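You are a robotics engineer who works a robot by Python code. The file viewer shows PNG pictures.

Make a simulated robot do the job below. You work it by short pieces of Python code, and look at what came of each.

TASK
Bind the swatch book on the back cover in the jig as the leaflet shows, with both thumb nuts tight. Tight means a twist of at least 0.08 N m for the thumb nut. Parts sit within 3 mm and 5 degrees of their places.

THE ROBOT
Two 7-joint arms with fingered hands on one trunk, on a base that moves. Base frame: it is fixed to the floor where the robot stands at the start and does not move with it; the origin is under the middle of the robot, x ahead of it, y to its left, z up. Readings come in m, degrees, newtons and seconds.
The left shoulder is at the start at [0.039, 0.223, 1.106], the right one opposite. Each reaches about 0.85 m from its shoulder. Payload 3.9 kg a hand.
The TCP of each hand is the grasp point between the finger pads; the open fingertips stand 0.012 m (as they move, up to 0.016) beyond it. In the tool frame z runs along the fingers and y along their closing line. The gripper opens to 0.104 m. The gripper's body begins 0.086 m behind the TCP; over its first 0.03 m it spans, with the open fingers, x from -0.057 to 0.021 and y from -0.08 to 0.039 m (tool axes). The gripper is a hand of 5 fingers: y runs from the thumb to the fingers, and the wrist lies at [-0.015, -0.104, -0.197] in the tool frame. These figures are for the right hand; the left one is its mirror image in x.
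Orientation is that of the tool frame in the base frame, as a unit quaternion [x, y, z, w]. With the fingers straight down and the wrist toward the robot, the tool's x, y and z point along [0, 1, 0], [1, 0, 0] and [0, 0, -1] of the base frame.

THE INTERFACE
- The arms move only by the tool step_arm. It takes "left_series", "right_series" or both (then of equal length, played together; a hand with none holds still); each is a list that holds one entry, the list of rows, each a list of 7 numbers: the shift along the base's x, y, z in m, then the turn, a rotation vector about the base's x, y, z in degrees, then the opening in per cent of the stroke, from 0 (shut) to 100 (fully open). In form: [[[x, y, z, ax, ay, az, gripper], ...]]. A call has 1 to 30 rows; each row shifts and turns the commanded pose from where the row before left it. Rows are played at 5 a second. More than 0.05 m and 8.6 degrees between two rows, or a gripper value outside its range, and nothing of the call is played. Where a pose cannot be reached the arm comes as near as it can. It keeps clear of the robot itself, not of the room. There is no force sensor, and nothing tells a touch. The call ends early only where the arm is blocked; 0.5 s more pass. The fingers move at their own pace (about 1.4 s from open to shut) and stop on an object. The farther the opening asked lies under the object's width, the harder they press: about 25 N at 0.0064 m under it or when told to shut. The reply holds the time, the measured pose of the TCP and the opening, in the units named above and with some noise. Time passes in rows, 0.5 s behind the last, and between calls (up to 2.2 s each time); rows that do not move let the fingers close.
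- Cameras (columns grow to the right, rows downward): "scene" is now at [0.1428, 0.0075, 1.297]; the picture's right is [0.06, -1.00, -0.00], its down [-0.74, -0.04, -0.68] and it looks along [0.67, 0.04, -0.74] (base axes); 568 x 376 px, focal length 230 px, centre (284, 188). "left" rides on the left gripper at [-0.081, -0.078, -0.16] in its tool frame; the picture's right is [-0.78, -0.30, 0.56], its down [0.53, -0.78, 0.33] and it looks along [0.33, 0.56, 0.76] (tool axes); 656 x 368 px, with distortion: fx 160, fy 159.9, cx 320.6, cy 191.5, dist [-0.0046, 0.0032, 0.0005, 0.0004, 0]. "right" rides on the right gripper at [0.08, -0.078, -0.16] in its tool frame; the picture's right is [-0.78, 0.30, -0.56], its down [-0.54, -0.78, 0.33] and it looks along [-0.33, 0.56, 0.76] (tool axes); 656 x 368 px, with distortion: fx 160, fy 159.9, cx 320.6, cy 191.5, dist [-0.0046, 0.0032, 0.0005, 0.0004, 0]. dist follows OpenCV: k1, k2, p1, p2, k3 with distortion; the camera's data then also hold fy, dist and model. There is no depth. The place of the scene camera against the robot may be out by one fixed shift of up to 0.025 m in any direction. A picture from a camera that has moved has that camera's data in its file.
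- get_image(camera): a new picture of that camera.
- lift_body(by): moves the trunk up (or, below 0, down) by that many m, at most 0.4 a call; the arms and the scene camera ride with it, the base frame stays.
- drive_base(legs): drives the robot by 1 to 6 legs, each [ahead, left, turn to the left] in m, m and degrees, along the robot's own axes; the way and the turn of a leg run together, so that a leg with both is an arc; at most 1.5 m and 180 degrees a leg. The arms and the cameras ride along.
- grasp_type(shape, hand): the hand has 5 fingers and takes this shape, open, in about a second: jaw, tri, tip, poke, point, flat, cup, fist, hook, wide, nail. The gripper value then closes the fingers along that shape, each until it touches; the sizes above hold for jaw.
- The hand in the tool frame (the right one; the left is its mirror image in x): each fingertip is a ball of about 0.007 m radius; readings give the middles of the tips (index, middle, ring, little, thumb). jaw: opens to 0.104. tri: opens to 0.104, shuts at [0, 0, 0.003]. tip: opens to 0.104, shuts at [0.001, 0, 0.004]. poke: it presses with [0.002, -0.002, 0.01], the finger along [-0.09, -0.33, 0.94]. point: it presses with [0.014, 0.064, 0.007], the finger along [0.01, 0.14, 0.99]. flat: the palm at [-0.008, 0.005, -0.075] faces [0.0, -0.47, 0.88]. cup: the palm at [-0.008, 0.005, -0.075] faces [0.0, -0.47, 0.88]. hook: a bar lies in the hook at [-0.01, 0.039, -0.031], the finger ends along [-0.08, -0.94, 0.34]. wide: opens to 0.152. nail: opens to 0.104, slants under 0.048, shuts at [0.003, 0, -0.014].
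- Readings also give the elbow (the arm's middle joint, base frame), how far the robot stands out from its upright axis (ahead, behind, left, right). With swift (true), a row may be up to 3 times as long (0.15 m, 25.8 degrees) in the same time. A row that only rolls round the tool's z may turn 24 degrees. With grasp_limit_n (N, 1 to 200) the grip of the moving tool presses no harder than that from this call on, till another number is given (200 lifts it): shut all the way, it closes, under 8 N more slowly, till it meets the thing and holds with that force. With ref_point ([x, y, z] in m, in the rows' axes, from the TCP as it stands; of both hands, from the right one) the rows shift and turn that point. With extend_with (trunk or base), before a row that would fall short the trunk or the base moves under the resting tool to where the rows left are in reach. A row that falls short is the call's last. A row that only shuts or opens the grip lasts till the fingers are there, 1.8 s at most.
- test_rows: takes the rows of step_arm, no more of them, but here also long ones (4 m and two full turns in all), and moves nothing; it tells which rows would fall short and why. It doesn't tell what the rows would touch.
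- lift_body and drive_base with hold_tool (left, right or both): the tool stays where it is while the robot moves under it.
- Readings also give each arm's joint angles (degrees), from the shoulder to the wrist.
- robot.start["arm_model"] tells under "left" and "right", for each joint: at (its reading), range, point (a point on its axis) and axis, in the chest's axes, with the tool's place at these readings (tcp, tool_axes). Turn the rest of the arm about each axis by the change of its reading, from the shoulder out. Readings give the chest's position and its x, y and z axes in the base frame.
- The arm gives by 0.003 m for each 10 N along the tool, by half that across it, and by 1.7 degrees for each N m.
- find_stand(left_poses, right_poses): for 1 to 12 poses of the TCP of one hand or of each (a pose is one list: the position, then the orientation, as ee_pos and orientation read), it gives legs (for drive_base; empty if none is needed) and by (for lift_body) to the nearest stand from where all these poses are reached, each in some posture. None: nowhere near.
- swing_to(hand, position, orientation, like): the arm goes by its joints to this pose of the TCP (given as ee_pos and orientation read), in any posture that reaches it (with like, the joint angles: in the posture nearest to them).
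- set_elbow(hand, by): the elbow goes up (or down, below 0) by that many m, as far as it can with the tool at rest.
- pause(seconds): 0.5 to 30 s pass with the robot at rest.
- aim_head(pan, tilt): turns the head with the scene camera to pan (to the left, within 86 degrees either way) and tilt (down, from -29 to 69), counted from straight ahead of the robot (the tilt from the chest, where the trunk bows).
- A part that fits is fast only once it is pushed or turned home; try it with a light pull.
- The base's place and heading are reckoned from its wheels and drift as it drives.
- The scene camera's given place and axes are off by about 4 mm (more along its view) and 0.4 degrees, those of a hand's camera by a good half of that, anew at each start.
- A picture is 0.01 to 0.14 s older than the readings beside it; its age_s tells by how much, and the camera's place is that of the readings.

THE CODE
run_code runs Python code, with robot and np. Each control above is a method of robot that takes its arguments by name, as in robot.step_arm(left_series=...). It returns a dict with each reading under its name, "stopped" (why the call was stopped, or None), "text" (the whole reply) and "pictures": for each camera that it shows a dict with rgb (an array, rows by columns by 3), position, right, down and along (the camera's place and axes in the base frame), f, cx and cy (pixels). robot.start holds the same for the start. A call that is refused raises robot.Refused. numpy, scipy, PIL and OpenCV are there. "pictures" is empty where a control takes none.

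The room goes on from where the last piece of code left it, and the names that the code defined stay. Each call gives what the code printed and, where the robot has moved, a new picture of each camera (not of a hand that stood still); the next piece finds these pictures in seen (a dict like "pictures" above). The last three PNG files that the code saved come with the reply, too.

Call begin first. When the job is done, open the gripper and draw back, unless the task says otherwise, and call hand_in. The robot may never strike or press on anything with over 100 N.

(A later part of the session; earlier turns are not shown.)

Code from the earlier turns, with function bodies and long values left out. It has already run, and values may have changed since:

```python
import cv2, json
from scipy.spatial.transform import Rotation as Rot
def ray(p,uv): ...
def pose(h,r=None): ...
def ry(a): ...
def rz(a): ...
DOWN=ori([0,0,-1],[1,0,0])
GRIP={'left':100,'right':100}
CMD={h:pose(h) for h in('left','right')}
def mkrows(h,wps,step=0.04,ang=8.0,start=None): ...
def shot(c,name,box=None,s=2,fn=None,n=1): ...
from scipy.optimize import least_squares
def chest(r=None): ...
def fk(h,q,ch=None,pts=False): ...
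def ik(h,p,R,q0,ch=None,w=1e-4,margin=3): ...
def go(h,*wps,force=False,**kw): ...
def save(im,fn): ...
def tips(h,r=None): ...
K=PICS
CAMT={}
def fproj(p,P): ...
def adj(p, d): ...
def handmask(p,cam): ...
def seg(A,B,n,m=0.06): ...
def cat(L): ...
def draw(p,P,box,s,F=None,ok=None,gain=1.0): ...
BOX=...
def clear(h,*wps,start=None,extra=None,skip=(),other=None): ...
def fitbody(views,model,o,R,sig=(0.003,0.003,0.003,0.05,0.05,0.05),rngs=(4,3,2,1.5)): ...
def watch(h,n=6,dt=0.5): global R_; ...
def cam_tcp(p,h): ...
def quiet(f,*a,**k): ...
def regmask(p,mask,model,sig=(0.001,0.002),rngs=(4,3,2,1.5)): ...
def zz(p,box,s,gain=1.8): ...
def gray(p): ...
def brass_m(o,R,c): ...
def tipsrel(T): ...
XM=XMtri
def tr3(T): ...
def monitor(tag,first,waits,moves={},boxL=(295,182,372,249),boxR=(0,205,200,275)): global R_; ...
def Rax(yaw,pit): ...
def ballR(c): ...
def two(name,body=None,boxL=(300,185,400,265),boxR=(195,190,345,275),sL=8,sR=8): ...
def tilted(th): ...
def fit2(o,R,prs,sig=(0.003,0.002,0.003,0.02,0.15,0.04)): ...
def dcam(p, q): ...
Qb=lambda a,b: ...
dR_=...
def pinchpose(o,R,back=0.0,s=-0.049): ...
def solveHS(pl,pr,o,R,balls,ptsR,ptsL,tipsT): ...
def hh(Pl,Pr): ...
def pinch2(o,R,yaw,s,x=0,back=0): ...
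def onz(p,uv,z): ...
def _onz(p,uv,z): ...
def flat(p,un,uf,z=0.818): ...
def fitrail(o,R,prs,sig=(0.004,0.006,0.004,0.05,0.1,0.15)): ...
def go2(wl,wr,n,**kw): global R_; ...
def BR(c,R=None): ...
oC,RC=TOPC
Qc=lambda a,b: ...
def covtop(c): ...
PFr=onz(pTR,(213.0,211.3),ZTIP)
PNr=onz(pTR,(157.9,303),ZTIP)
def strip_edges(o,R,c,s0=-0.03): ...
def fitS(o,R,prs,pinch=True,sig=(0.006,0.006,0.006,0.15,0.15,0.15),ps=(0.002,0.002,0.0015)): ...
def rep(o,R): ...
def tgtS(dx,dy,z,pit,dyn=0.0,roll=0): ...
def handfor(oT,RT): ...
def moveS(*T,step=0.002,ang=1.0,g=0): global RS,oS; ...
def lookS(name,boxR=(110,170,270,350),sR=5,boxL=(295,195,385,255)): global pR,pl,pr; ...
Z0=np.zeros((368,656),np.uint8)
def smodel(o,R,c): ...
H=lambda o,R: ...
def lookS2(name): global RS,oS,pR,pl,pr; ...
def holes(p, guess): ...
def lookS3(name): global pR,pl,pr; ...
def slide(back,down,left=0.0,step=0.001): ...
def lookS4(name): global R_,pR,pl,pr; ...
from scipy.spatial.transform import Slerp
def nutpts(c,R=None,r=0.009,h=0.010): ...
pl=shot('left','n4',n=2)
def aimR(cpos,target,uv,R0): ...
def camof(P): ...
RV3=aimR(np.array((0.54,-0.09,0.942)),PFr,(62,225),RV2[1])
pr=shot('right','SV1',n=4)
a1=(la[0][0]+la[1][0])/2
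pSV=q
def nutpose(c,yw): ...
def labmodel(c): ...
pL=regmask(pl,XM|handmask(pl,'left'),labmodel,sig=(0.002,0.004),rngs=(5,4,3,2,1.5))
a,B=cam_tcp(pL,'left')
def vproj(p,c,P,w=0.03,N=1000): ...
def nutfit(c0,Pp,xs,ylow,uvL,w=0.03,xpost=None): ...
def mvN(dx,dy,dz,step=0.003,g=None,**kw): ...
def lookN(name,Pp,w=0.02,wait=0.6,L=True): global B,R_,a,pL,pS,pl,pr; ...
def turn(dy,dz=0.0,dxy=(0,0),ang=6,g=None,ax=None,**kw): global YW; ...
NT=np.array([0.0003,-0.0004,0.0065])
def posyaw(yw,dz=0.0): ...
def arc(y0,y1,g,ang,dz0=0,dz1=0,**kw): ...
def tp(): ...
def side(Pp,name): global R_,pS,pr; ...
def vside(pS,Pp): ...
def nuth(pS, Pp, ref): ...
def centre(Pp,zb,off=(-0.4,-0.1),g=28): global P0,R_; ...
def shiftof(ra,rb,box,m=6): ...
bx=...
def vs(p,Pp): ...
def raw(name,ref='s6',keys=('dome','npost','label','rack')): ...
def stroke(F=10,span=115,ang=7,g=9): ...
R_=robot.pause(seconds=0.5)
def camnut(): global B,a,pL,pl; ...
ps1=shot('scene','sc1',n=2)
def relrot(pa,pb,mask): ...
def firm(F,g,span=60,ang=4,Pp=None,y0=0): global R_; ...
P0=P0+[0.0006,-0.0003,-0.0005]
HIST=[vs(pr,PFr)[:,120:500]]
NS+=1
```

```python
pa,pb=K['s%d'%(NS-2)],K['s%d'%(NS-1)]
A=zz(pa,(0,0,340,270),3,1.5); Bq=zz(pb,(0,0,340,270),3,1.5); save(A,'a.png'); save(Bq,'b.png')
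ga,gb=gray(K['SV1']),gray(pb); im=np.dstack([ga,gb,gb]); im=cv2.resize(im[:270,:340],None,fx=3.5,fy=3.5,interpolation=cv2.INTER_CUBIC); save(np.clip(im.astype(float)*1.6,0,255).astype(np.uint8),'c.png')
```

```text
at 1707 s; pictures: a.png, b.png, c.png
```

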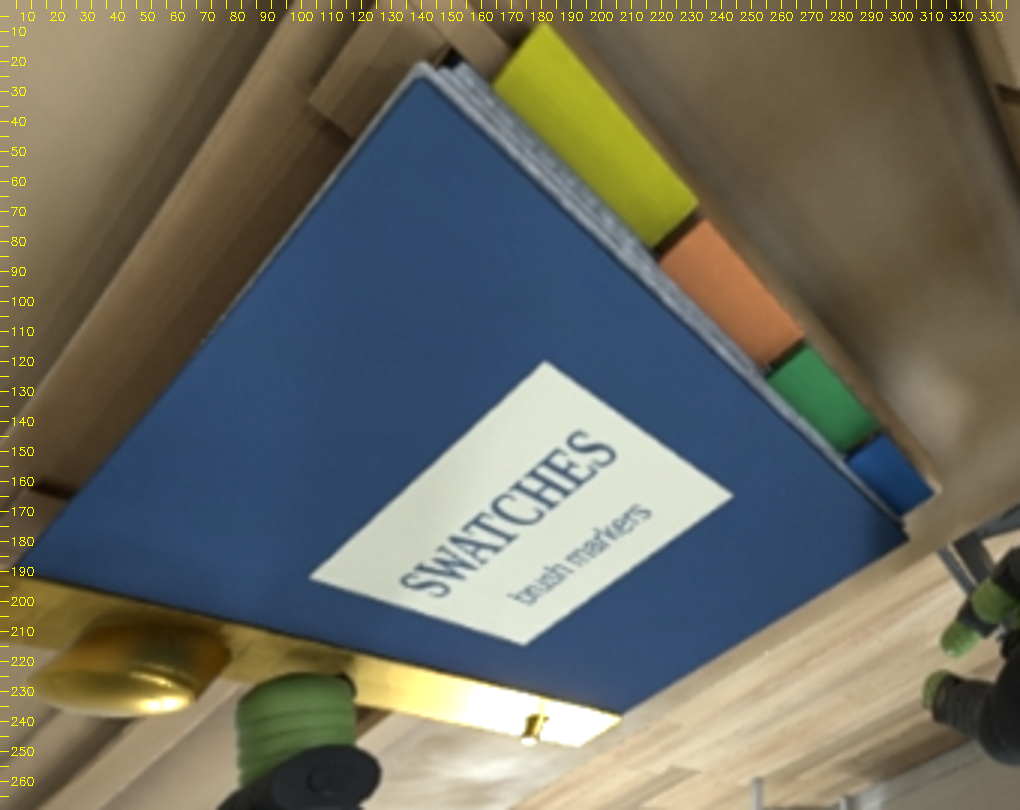

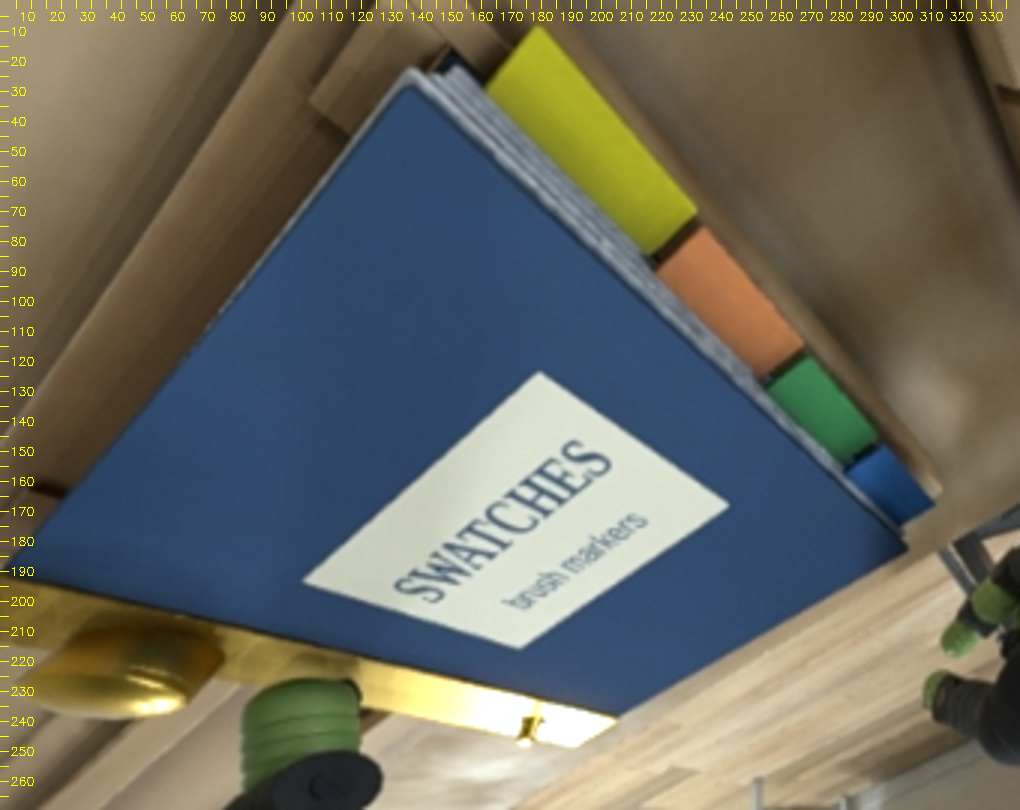

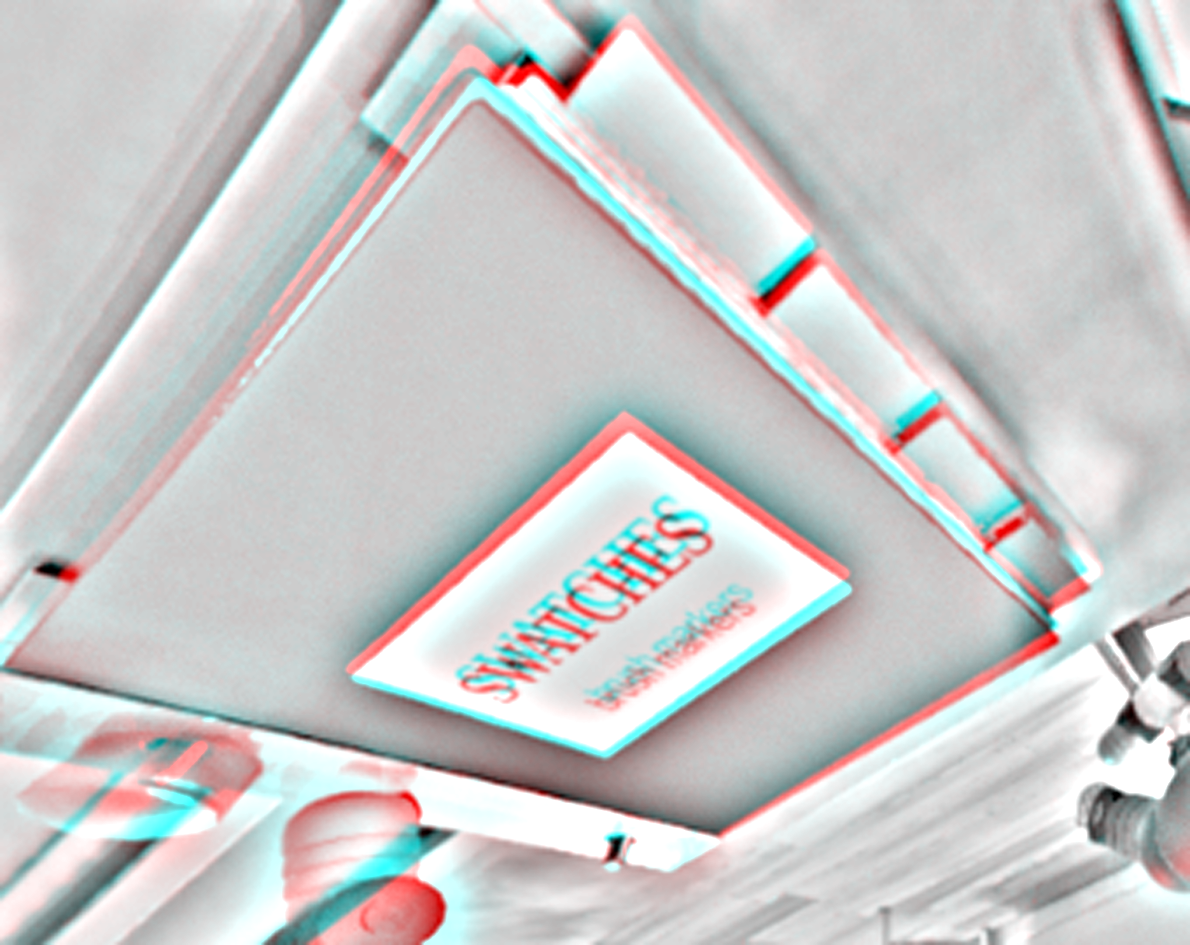

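```python
def bookpose(p,cam,x0=np.zeros(6),mask=None):
    q=dict(cam); q['rgb']=p['rgb']
    def model(o,R,c):
        Q=lambda a,b,n=0:o+R.apply([a,b,n]); b0,b1=0.0285,-0.0123; a0=0.0351
        return cat([seg(Q(a0,b0),Q(a0,b1),16,0.05),seg(Q(a1,b0),Q(a1,b1),16,0.05),seg(Q(a0,b0),Q(a1,b0),24,0.04),seg(Q(a0,b1),Q(a1,b1),24,0.04),seg(Q(0.016,-0.055),Q(0.135,-0.055),24),seg(Q(0.02,0.055),Q(0.07,0.055),14)])
    o,R=fitbody([(q,Z0 if mask is None else mask)],model,oC,RC,sig=(0.003,0.003,0.003,0.04,0.04,0.04),rngs=(6,5,4,3,2,1.5))
    print('   shift mm',((o-oC)*1000).round(2),'turn deg',(R*RC.inv()).as_rotvec(degrees=True).round(2),'fore-edge dz',round(((o+R.apply([0.138,0,0]))[2]-oC[2])*1000,2)); return o,R
for k in ['SV1','s1','s6','s13','s%d'%(NS-2),'s%d'%(NS-1)]:
    print(k,np.round(shiftof(K['SV1']['rgb'],K[k]['rgb'],bx['rack']),2),np.round(shiftof(K['SV1']['rgb'],K[k]['rgb'],(95,15,125,45)),2)); bookpose(K[k],pSV)
```

```text
SV1 [0. 0.] [-0. -0.]
body n 118 med 0.09 sd mm [0.08 0.13 0.12] deg [0.11 0.13 0.07]
   shift mm [0.2  0.25 1.04] turn deg [ 0.48 -0.28 -0.23] fore-edge dz -0.14
s1 [-1.1   0.28] [0.04 1.6 ]
body n 117 med 0.07 sd mm [0.09 0.13 0.12] deg [0.12 0.13 0.07]
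   shift mm [0.48 0.72 0.85] turn deg [ 0.43 -0.27 -0.43] fore-edge dz -0.23
s6 [-1.53  0.66] [-2.55 -0.34]
body n 117 med 0.07 sd mm [0.09 0.13 0.11] deg [0.11 0.13 0.07]
   shift mm [0.46 0.93 0.83] turn deg [ 0.43 -0.24 -0.07] fore-edge dz -0.23
s13 [-1.47  0.67] [2.79 4.57]
body n 118 med 0.07 sd mm [0.09 0.13 0.12] deg [0.12 0.13 0.07]
   shift mm [-0.49  0.72  0.92] turn deg [ 0.43 -0.27 -0.31] fore-edge dz -0.16
s19 [-1.31  0.46] [nan nan]
body n 118 med 0.08 sd mm [0.09 0.13 0.12] deg [0.12 0.13 0.07]
   shift mm [-1.48  0.62  0.83] turn deg [ 0.44 -0.25 -0.22] fore-edge dz -0.26
s20 [-1.27  0.54] [nan nan]
body n 118 med 0.07 sd mm [0.09 0.14 0.11] deg [0.11 0.13 0.07]
   shift mm [-0.85  1.38  1.1 ] turn deg [-0.81 -0.13 -0.56] fore-edge dz 3.03
at 1707 s; pictures: none, as the robot has not moved
```

```python
go('left',(CMD['left'][0]+[0,0,0.03],None,28,0.006))
ps=shot('scene','sc2',n=2); N1=onz(ps,(380.3,221.3),0.806); print(N1); save(zz(ps,(300,170,460,260),6,1.3),'a.png')
q=np.array(R_['left_joint angles']); ch=chest()
for yw in(0,-30,-60):
    qq=q.copy()
    for t in np.linspace(0,1,6): qq,e=ik('left',np.array([0.545,0.09,0.88])*(1-t)+t*np.array([0.48,-0.295,0.8127]),rz(yw*t)*DOWN,qq,ch)
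    print(yw,qq.round(),round(e,3),fk('left',qq,ch,True)[2][3].round(2))
RPK=(np.array([0.42,-0.56,0.98]),rz(-15)*ry(-25)*DOWN)
WP=[(RV3[0]+[0.01,-0.05,0.09],RV3[1]),(np.array([0.44,-0.28,1.0]),Slerp([0,1],Rot.concatenate([RV3[1],RPK[1]]))(0.6)),RPK]
q=np.array(R_['right_joint angles'])
for w in WP:
    q,e=ik('right',w[0],w[1],q); print(q.round(0),round(e,3),fk('right',q,ch,True)[2][3].round(2))
clear('right',*WP,other=pose('left'))
rows,_,_=mkrows('right',WP,0.06,10); print(len(rows),robot.test_rows(right_series=[rows])['text'].split('\n')[0])
for yw in(-30,-60): print(hh((np.array([0.48,-0.295,0.8127]),rz(yw)*DOWN),RPK)[:1])
print(BOX['rack'])
```

```text
left [0.5456 0.0892 0.8873] y [ 1.    -0.01   0.003] z [ 0.003 -0.005 -1.   ] op 0.0297 tri [80.0, 32.7, -94.1, 98.1, 42.4, -68.5, 76.1]
   err mm [2.5 5.  2.5] deg [-0.3 -0.2 -0.6]
[ 0.4655 -0.2921  0.806 ]
0 [ 62. -20. -90.  55.  22. -61.  87.] 0.309 [0.28 0.08 1.04]
-30 [ 64. -20. -90.  51.  33. -50.  57.] 0.132 [0.29 0.08 1.05]
-60 [ 67. -20. -90.  44.  61. -39.  10.] 0.073 [0.3  0.08 1.07]
[ 87.  36. -99.  90. -57.  78. -54.] 0.0 [ 0.3  -0.41  1.17]
[ 106.   59. -104.  118. -107.   87.  -78.] 0.0 [ 0.2  -0.51  1.23]
[  97.  106. -109.  114. -148.   28. -121.] 0.0 [-0.05 -0.56  1.18]
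clear {'table': (0.025, 0, 1), 'jig': (0.033, 0, 1), 'stack': (0.032, 0, 2)}
14 every row is in reach
[(8, 8, 0.0986)]
[(8, 8, 0.1441)]
([0.457, -0.243, 0.8], [0.612, -0.122, 0.824])
at 1708 s; pictures: scene, left, a.png
```

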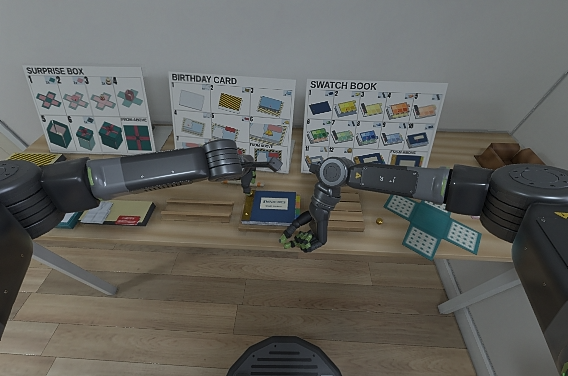

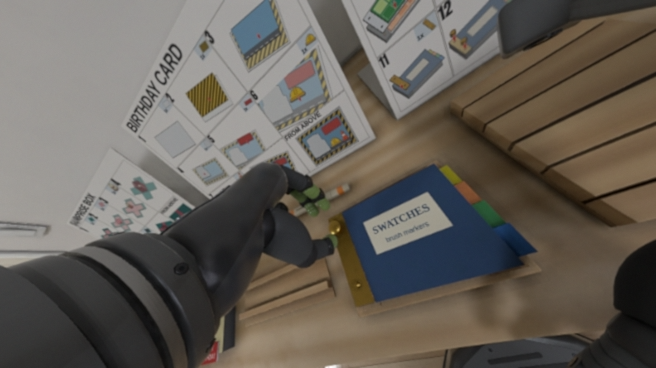

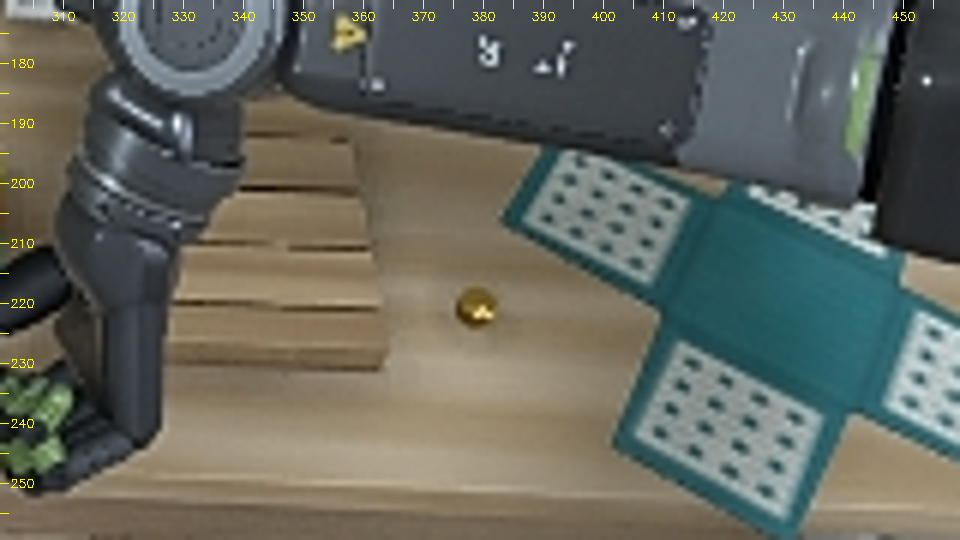

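```python
My=np.diag([1,-1,1.]); Mx=np.diag([-1,1,1.])
LV=(np.array([RV3[0][0]-0.04,0.182-RV3[0][1]+0.015,RV3[0][2]]),Rot.from_matrix(My@RV3[1].as_matrix()@Mx))
tL,ML=CAMT['left']
def camofL(P):
    p=dict(K['cn']); p['position']=P[0]+P[1].apply(tL); C=P[1].as_matrix()@ML; p['right'],p['down'],p['along']=C.T; return p
print(LV[0],camofL(LV)['position'],fproj(camofL(LV),[PNr,PFr,Qc(0.075,0)]).round())
WL=[((0.53,0.14,0.93),rz(-30)*DOWN,12),(np.array([0.42,0.22,0.93]),Slerp([0,1],Rot.concatenate([rz(-30)*DOWN,LV[1]]))(0.6),12),(LV[0]+[0,0,0.04],LV[1],12),(*LV,12)]
q=np.array(R_['left_joint angles'])
for w in WL:
    q,e=ik('left',np.array(w[0]),w[1],q); print(q.round(0),round(e,3),fk('left',q,ch,True)[2][3].round(2))
clear('left',*WL,other=pose('right'))
rows,_,_=mkrows('left',WL,0.06,10); print(len(rows),robot.test_rows(left_series=[rows])['text'].split('\n')[0])
qq,_=ik('right',np.array([0.5,0.0,0.87]),DOWN,np.array([94.0,6.8,-117.9,79.2,-123.5,63.7,-81.4]),ch)
for yw in(0,20,40,60,80,100,120):
    qq,e=ik('right',np.r_[PNr[:2],0.858],rz(yw)*DOWN,qq,ch); print(yw,qq.round(),round(e,3),hh(LV,(np.r_[PNr[:2],0.856],rz(yw)*DOWN))[0])
qq,_=ik('right',np.array([0.5,0.0,0.87]),DOWN,np.array([60,20,-80,100,-30,70,-60.]),ch); print()
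for yw in(0,20,40,60,80,100,120):
    qq,e=ik('right',np.r_[PNr[:2],0.858],rz(yw)*DOWN,qq,ch); print(yw,qq.round(),round(e,3))
```

```text
[0.349  0.2134 0.8472] [0.5001 0.2864 0.9403] [[524. 246.]
 [771. 225.]
 [616. 267.]]
[ 84.  48. -91. 102.  65. -51.  32.] 0.0 [0.26 0.44 1.16]
[ 87.  55. -94.  97.  96. -83.  77.] 0.0 [0.23 0.47 1.18]
[ 79.  61. -98.  95. 117. -83. 108.] 0.0 [0.19 0.49 1.15]
[ 75.  59. -99.  92. 116. -79. 105.] 0.0 [0.2  0.48 1.14]
clear {'table': (0.034, 3, 1), 'posts': (0.024, 0, 0), 'stack': (0.033, 0, 0)}
18 every row is in reach
0 [  92.   -4. -116.   86. -128.   69.  -74.] 0.0 (7, 8, 0.0645)
20 [  94.    1. -118.   90. -130.   54.  -89.] 0.0 (6, 8, 0.1029)
40 [  96.    4. -122.   89. -126.   37. -109.] 0.0 (4, 8, 0.1302)
60 [  96.    6. -122.   85. -104.   25. -148.] 0.0 (4, 1, 0.1269)
80 [ 101.    3. -131.   85.  -90.   13. -169.] 0.149 (4, 1, 0.1199)
100 [ 103.   -4. -144.   71. -161.  -29. -105.] 0.138 (4, 1, 0.1141)
120 [ 100.   -4. -144.   64. -161.  -43. -120.] 0.256 (4, 2, 0.1067)

0 [  89.   -3. -112.   86. -130.   72.  -77.] 0.0
20 [  91.    2. -114.   90. -132.   57.  -92.] 0.0
40 [  93.    6. -117.   89. -126.   41. -112.] 0.0
60 [  93.    8. -117.   85. -106.   29. -150.] 0.0
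80 [ 101.    3. -131.   85.  -90.   13. -169.] 0.149
100 [ 103.   -4. -144.   71. -161.  -29. -105.] 0.138
120 [ 100.   -4. -144.   64. -161.  -43. -120.] 0.256
at 1708 s; pictures: scene
```

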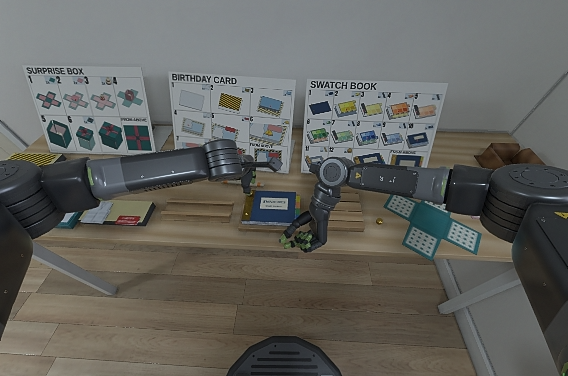

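```python
LV=(np.array([RV3[0][0]-0.012,0.182-RV3[0][1]+0.012,RV3[0][2]]),LV[1]); print(fproj(camofL(LV),[PNr,PFr,Qc(0.075,0)]).round())
WL=[((0.53,0.14,0.93),rz(-30)*DOWN,12),(np.array([0.43,0.22,0.93]),Slerp([0,1],Rot.concatenate([rz(-30)*DOWN,LV[1]]))(0.6),12),(LV[0]+[0,0,0.04],LV[1],12),(*LV,12)]
clear('left',*WL,other=pose('right'))
go('left',*WL,step=0.03,ang=7); R_=robot.pause(seconds=0.8)
pl=shot('left','LV0',n=4); save(zz(pl,(380,150,656,330),4,1.5),'a.png')
```

```text
[[479. 250.]
 [629. 234.]
 [557. 268.]]
clear {'table': (0.019, 3, 1), 'posts': (0.024, 0, 0), 'stack': (0.033, 0, 0)}
left [0.3803 0.2166 0.8494] y [-0.21   0.483 -0.85 ] z [-0.404 -0.834 -0.374] op 0.0114 tri [76.9, 54.6, -99.7, 85.2, 117.2, -81.6, 102.7]
   err mm [3.3 6.2 2.2] deg [ 0.3 -0.2 -0.4]
at 1715 s; pictures: scene, left, a.png
```

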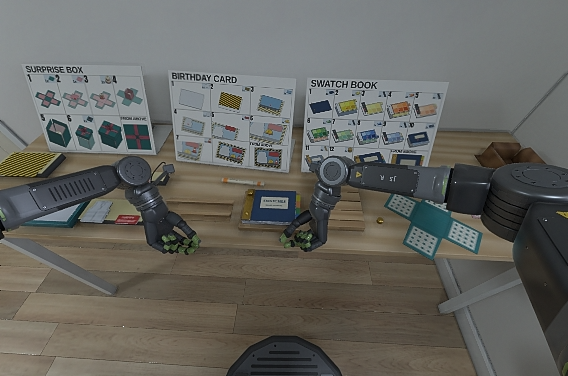

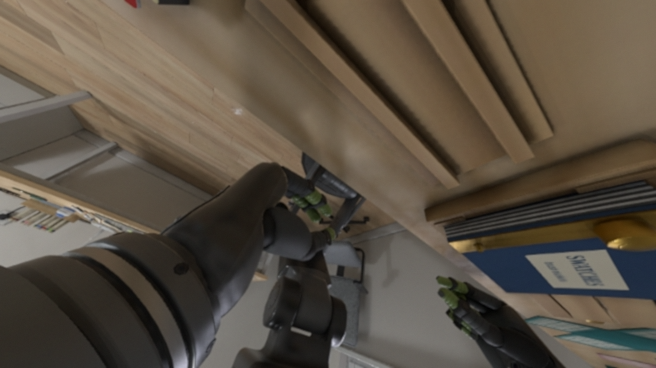

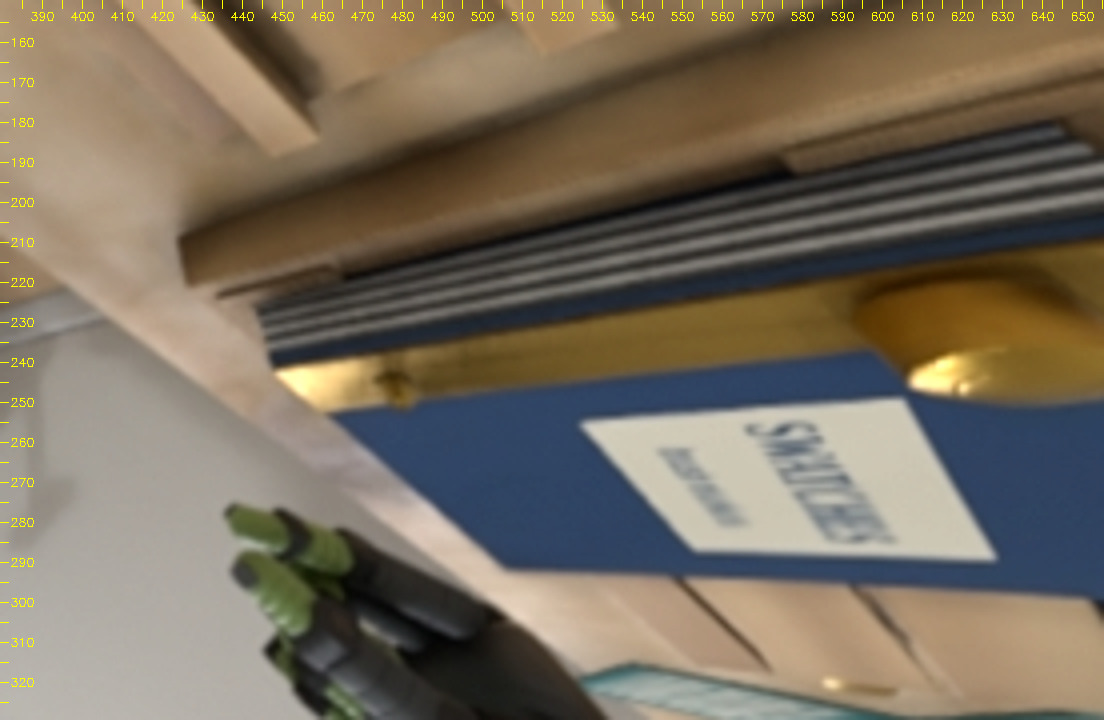

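```python
PP=Qc(0.118,0.0); print(PP)
Rr=rz(10)*DOWN
WP=[(RV3[0]+[0.015,-0.02,0.07],RV3[1]),(np.array([0.46,-0.04,0.93]),Slerp([0,1],Rot.concatenate([RV3[1],Rr]))(0.55)),(np.r_[PP[:2],0.91],Rr)]
clear('right',*WP,other=pose('left'))
go('right',*WP,step=0.03,ang=7)
R_=robot.grasp_type(shape='tri',hand='right'); GRIP['right']=100
go('right',(None,None,14),grasp_limit_n=8); go('right',(np.r_[PP[:2],0.865],Rr,14,0.01)); R_=robot.pause(seconds=0.5)
print(tips('right')[[0,1,4]].round(4))
lv1=shot('left','LV1',n=3)
```

```text
[ 0.5033 -0.0263  0.8413]
clear {'table': (0.023, 0, 1), 'jig': (0.032, 0, 1), 'stack': (0.03, 0, 2)}
right [ 0.5011 -0.0262  0.9108] y [0.984 0.176 0.004] z [ 0.007 -0.015 -1.   ] op 0.0056 tip [99.5, 20.1, -114.8, 103.1, -128.7, 60.9, -90.8]
   err mm [-2.2  0.1  0.8] deg [-0.9 -0.4  0.1]
right [ 0.5009 -0.0261  0.9107] y [0.985 0.173 0.003] z [ 0.006 -0.013 -1.   ] op 0.0143 tri [99.4, 20.1, -114.7, 103.1, -128.7, 61.0, -90.7]
   err mm [-2.4  0.2  0.7] deg [-0.8 -0.3 -0. ]
right [ 0.5007 -0.0259  0.8645] y [0.985 0.173 0.003] z [ 0.006 -0.013 -1.   ] op 0.0139 tri [94.1, 18.9, -116.8, 100.4, -134.7, 59.1, -87.9]
   err mm [-2.6  0.4 -0.5] deg [-0.8 -0.3 -0. ]
[[ 0.5133 -0.0148  0.86  ]
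 [ 0.5165 -0.0324  0.8604]
 [ 0.4858 -0.0284  0.8614]]
at 1725 s; pictures: scene, right
```

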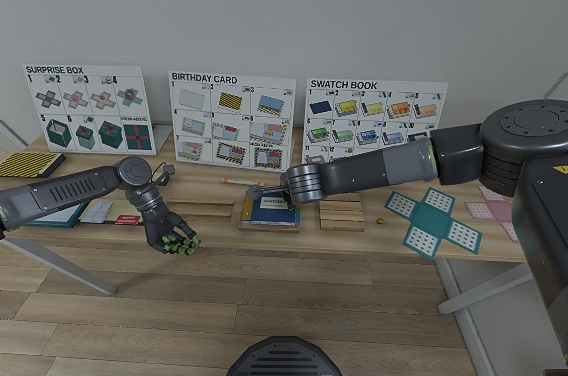

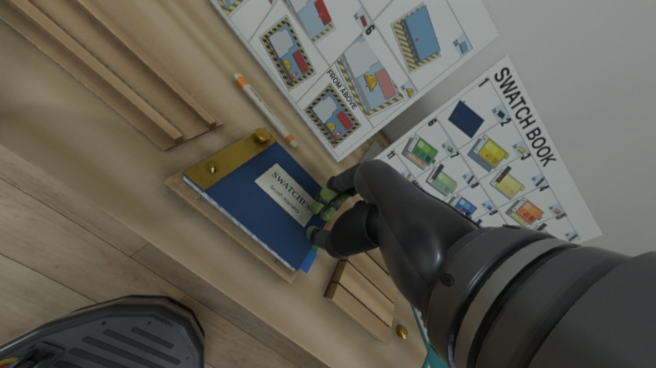

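```python
bL={'foreNear':(495,280,520,300),'labelFar':(540,278,565,293),'nut':(600,235,630,250),'rail':(440,165,470,195),'npost':(468,238,490,254)}
def rawL(name,ref='LV1'): return {k:tuple(float(round(v,2)) for v in shiftof(K[ref]['rgb'],K[name]['rgb'],b)) for k,b in bL.items()}
for z in(0.8565,0.854,0.852,0.8505):
    go('right',(np.r_[PP[:2],z],Rr,14,0.002),quiet=True); shot('left','LVp',n=2)
    print(z,'err',((pose('right')[0]-CMD['right'][0])*1000).round(1),tips('right')[[0,1,4],2].round(4),rawL('LVp'))
go('right',(np.r_[PP[:2],0.858],Rr,14,0.002),(np.r_[PP[:2],0.88],Rr,14,0.008),quiet=True); R_=robot.pause(seconds=0.5); shot('left','LV2',n=3); print(rawL('LV2'))
save(np.vstack([zz(K['LV1'],(410,170,656,310),4,1.5),zz(K['LV2'],(410,170,656,310),4,1.5)]),'a.png')
```

```text
0.8565 err [-2.2 -0.3 -1.1] [0.851  0.8514 0.8524] {'foreNear': (-1.0, -2.45), 'labelFar': (-1.91, -3.29), 'nut': (0.37, -0.22), 'rail': (0.04, -0.05), 'npost': (0.11, -0.09)}
0.854 err [-2.9 -1.2 -0. ] [0.8496 0.85   0.851 ] {'foreNear': (-1.01, -2.45), 'labelFar': (-1.95, -3.3), 'nut': (0.29, -0.2), 'rail': (0.03, -0.03), 'npost': (0.1, -0.09)}
0.852 err [-2.8 -1.1  1.6] [0.8492 0.8496 0.8506] {'foreNear': (-0.43, -2.55), 'labelFar': (-1.47, -3.49), 'nut': (0.5, -0.57), 'rail': (0.27, -0.32), 'npost': (0.54, -0.2)}
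0.8505 err [-2.6 -0.8  2.9] [0.8491 0.8494 0.8503] {'foreNear': (0.08, -2.73), 'labelFar': (-0.35, -3.46), 'nut': (1.56, -0.96), 'rail': (0.31, -0.5), 'npost': (0.87, -0.35)}
{'foreNear': (-0.52, -2.47), 'labelFar': (-0.34, -2.48), 'nut': (0.41, -0.43), 'rail': (0.06, -0.06), 'npost': (0.23, -0.27)}
at 1730 s; pictures: scene, right, a.png
```

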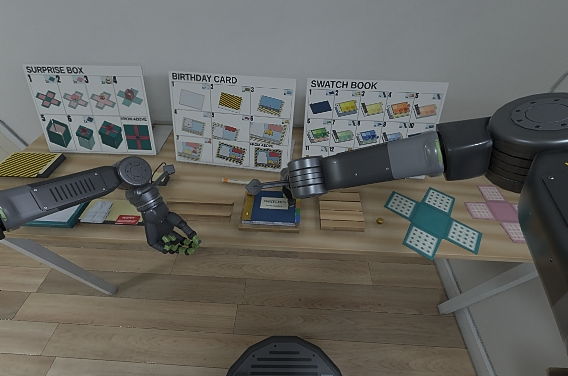

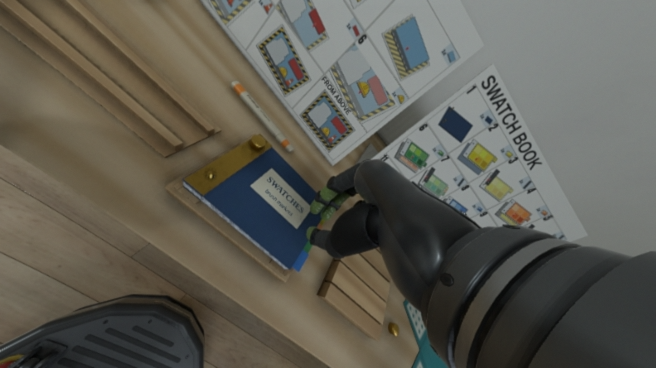

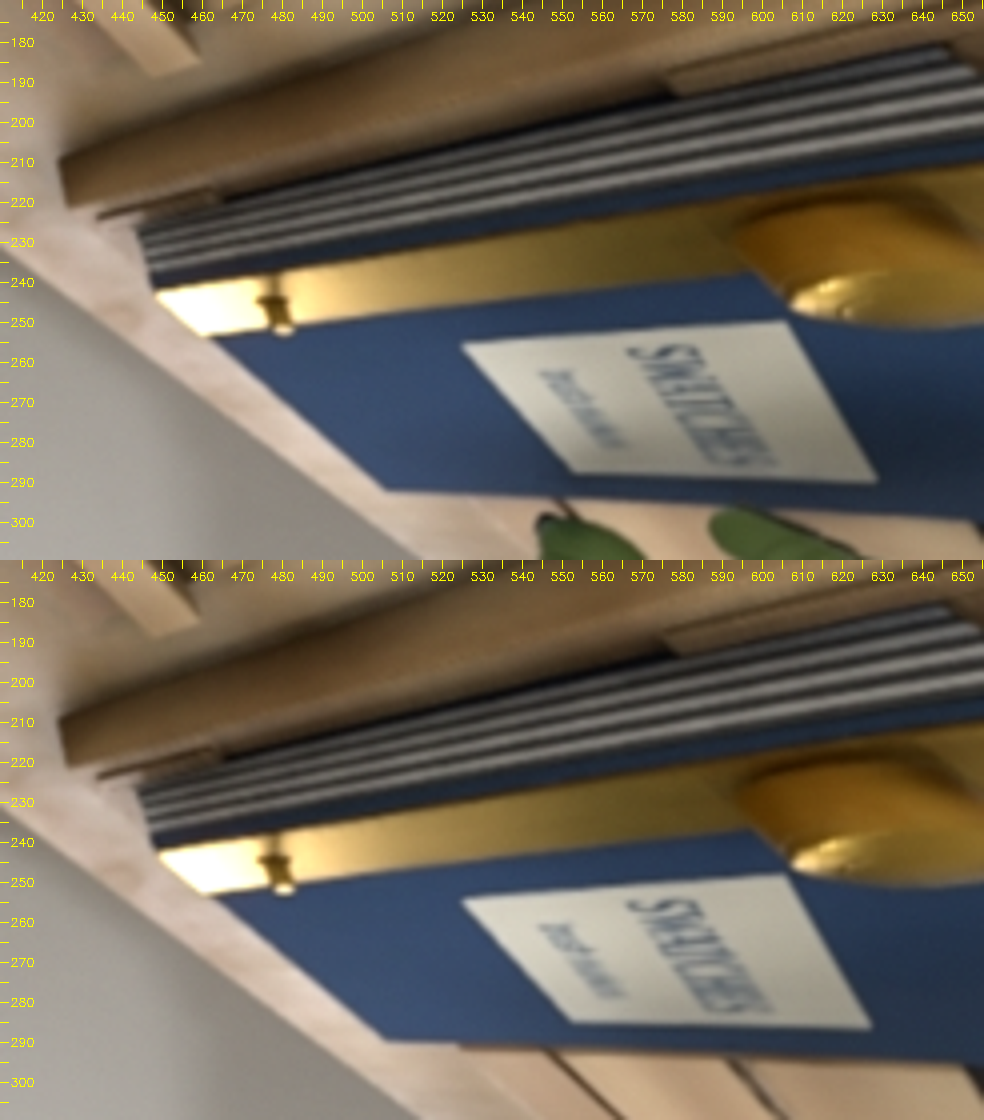

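```python
pr=shot('right','m0',n=2); print(onz(adj(pr,dR_),(393.5,329),0.806))
W=[((0.49,-0.15,0.895),DOWN,33),((0.478,-0.294,0.88),DOWN,33),((0.478,-0.294,0.85),DOWN,33,0.01)]
clear('right',*W)
go('right',*W,step=0.03,ang=5); R_=robot.pause(seconds=0.6)
pr=shot('right','m1',n=3); pr2=adj(pr,dR_); save(draw(pr2,np.vstack([nutpts(np.array([0.478,-0.294,0.806])),tips('right')[[0,1,4]]]),(275,185,355,260),12,gain=1.5),'a.png')
```

```text
[ 0.475  -0.2995  0.806 ]
clear {'table': (0.034, 2, 0), 'stack': (0.026, 0, 0)}
right [ 0.4751 -0.2947  0.8504] y [1.    0.005 0.005] z [ 0.005 -0.011 -1.   ] op 0.0324 tri [97.9, 60.5, -125.0, 113.1, -142.3, 46.5, -100.4]
   err mm [-2.9 -0.7  0.4] deg [-0.6 -0.3  0.3]
at 1734 s; pictures: scene, right, a.png
```

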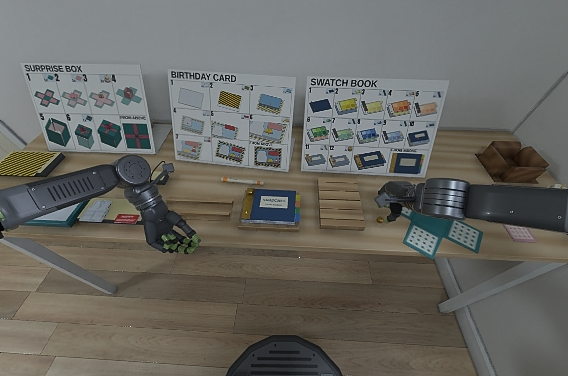

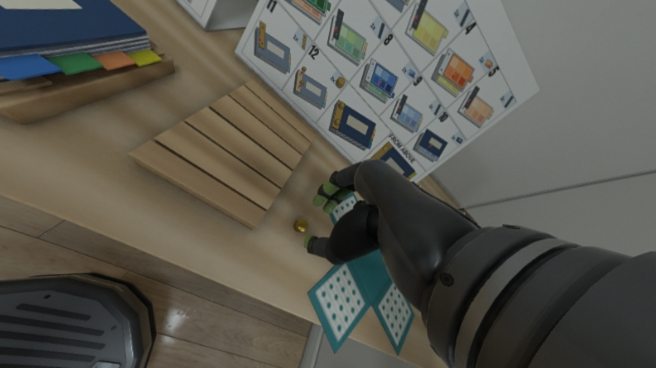

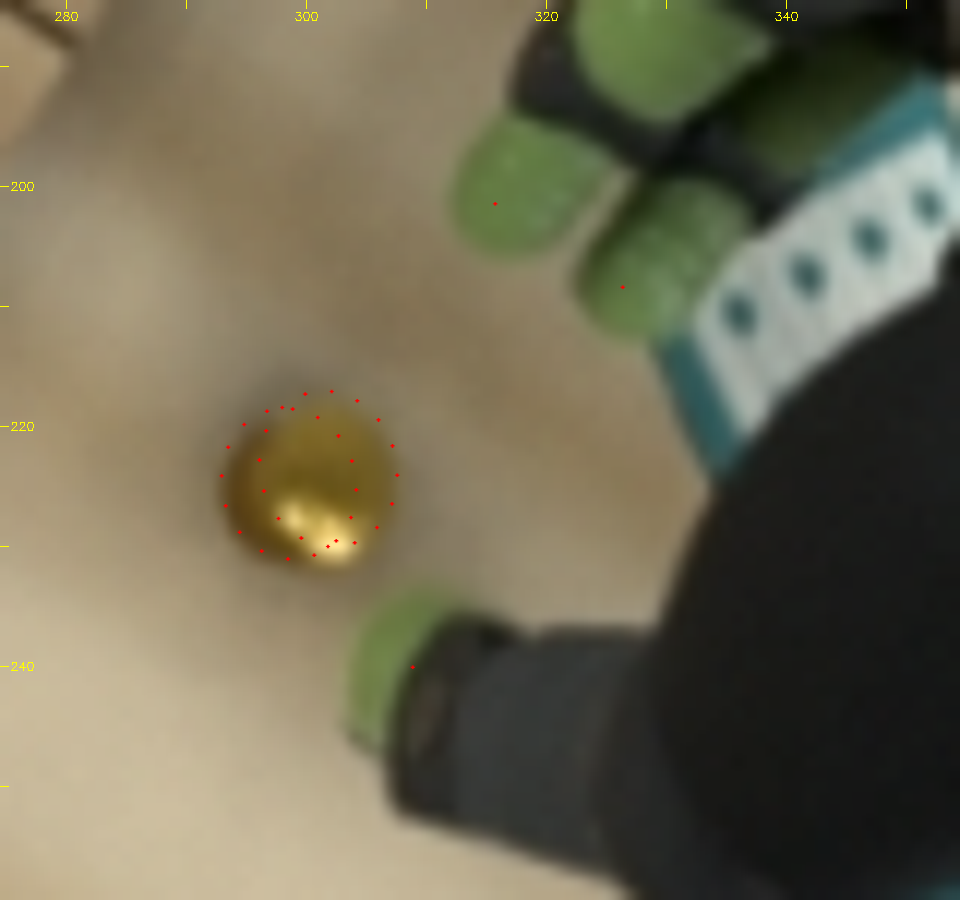

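```python
save(zz(pr,(235,0,470,190),5,1.3),'b.png')
N1=onz(pr2,(300.4,225.0),0.806); print(N1)
eR=pose('right')[0]-CMD['right'][0]
go('right',((N1[0]-eR[0],N1[1]-eR[1],0.826),DOWN,33,0.006)); R_=robot.pause(seconds=0.6)
pr=shot('right','m2',n=3); pr2=adj(pr,dR_); save(draw(pr2,np.vstack([nutpts(N1),tips('right')[[0,1,4]]]),(280,190,350,255),14,gain=1.5),'a.png'); print((tips('right')[[0,1,4]]-N1).round(4),np.array(R_['right_fingertips'])[[0,1,4]])
```

```text
[ 0.4769 -0.2947  0.806 ]
right [ 0.4777 -0.2961  0.8257] y [1.    0.005 0.005] z [ 0.005 -0.011 -1.   ] op 0.0324 tri [92.2, 60.0, -122.0, 110.8, -145.6, 45.7, -99.4]
   err mm [-2.4 -2.4 -0.3] deg [-0.6 -0.3  0.3]
[[ 0.0244  0.0075  0.0154]
 [ 0.0244 -0.0104  0.0154]
 [-0.0244 -0.001   0.0171]] [[ 0.0088  0.0238  0.0043]
 [-0.0091  0.0238  0.0045]
 [ 0.0005 -0.025   0.0025]]
at 1736 s; pictures: scene, right, b.png, a.png
```

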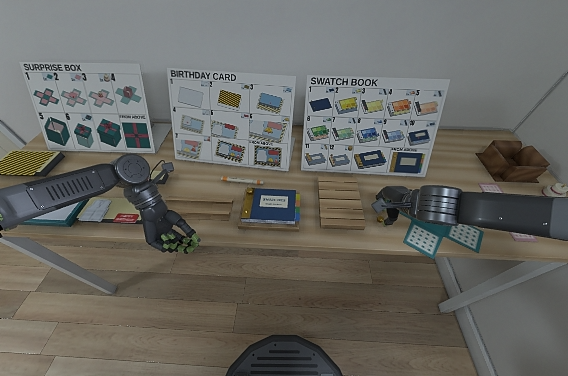

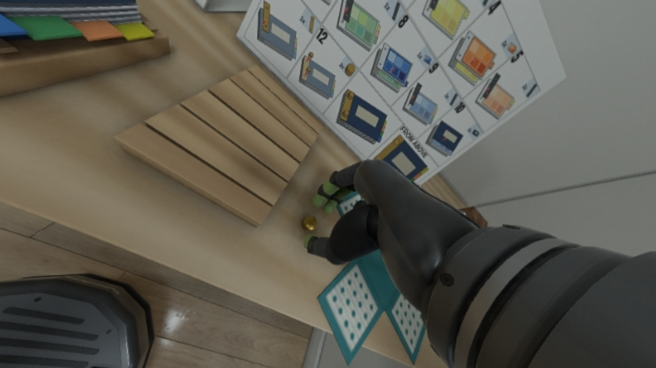

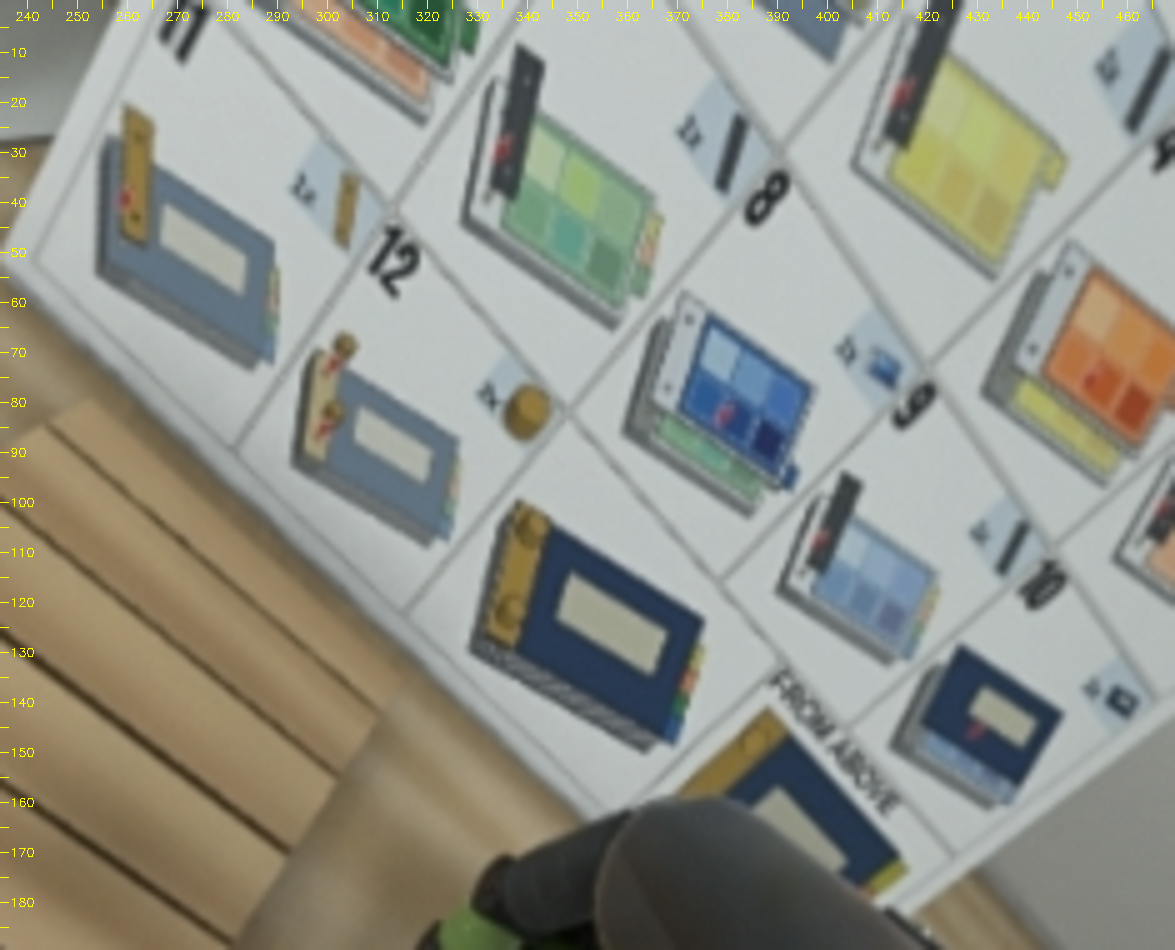

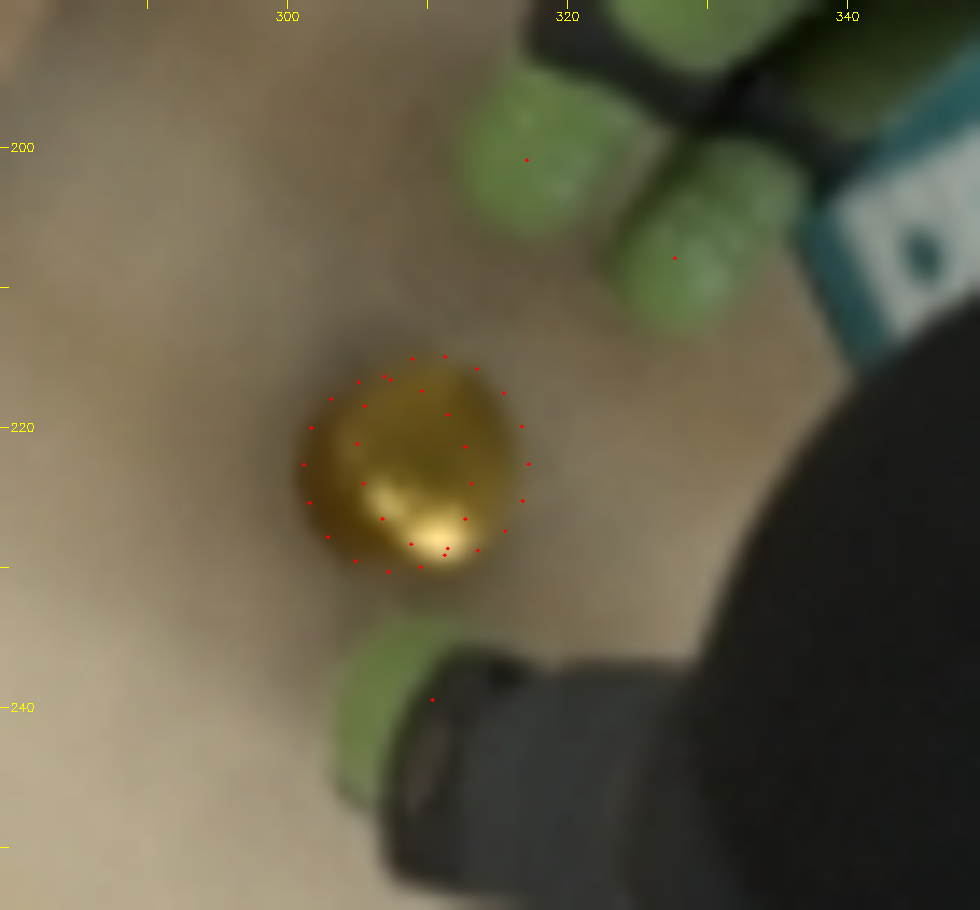

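```python
c0=CMD['right'][0]+[-0.0006,0.0016,0]
go('right',((c0[0],c0[1],0.8165),DOWN,33,0.004),((c0[0],c0[1],0.8125),DOWN,33,0.0015)); print((tips('right')[[0,1,4]]-N1).round(4))
go('right',(None,None,6),grasp_limit_n=8); watch('right',2,0.5)
pr=shot('right','m3',n=2); save(draw(adj(pr,dR_),nutpts(N1),(285,190,355,255),14,gain=1.5),'a.png')
go('right',(CMD['right'][0]+[0,0,0.012],None,6,0.004)); watch('right',3,0.5)
pr=shot('right','m4',n=2); save(zz(pr,(285,190,355,255),14,1.5),'b.png')
```

```text
right [ 0.479  -0.2948  0.8117] y [1.    0.005 0.004] z [ 0.004 -0.009 -1.   ] op 0.0364 tri [89.9, 58.9, -121.6, 109.5, -147.7, 45.1, -97.7]
   err mm [-0.5 -2.7 -0.8] deg [-0.5 -0.2  0.3]
[[ 0.0259  0.0088  0.0014]
 [ 0.026  -0.0091  0.0014]
 [-0.0237  0.0001  0.0028]]
right [ 0.4768 -0.2927  0.8119] y [1.    0.005 0.004] z [ 0.004 -0.009 -1.   ] op 0.0136 tri [89.8, 58.9, -121.6, 109.5, -147.8, 45.1, -97.6]
   err mm [-2.8 -0.6 -0.6] deg [-0.5 -0.2  0.3]
[  7.7  12.5   3.1  -8.5  12.    3.5   0.  -14.5   1.9] 0.013
[  7.7  12.5   3.1  -8.5  12.    3.5   0.  -14.5   1.9] 0.0131
right [ 0.4769 -0.2943  0.8242] y [1.    0.005 0.005] z [ 0.005 -0.011 -1.   ] op 0.013 tri [91.5, 59.7, -121.4, 110.8, -146.0, 46.0, -99.1]
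   err mm [-2.6 -2.2 -0.3] deg [-0.6 -0.3  0.3]
[  7.4  11.2   2.8  -8.5  12.    3.5   0.  -14.5   1.9] 0.013
[  7.4  11.2   2.8  -8.5  12.    3.5   0.  -14.5   1.9] 0.013
[  7.4  11.2   2.8  -8.5  12.    3.5   0.  -14.5   1.9] 0.013
at 1743 s; pictures: scene, right, a.png, b.png
```

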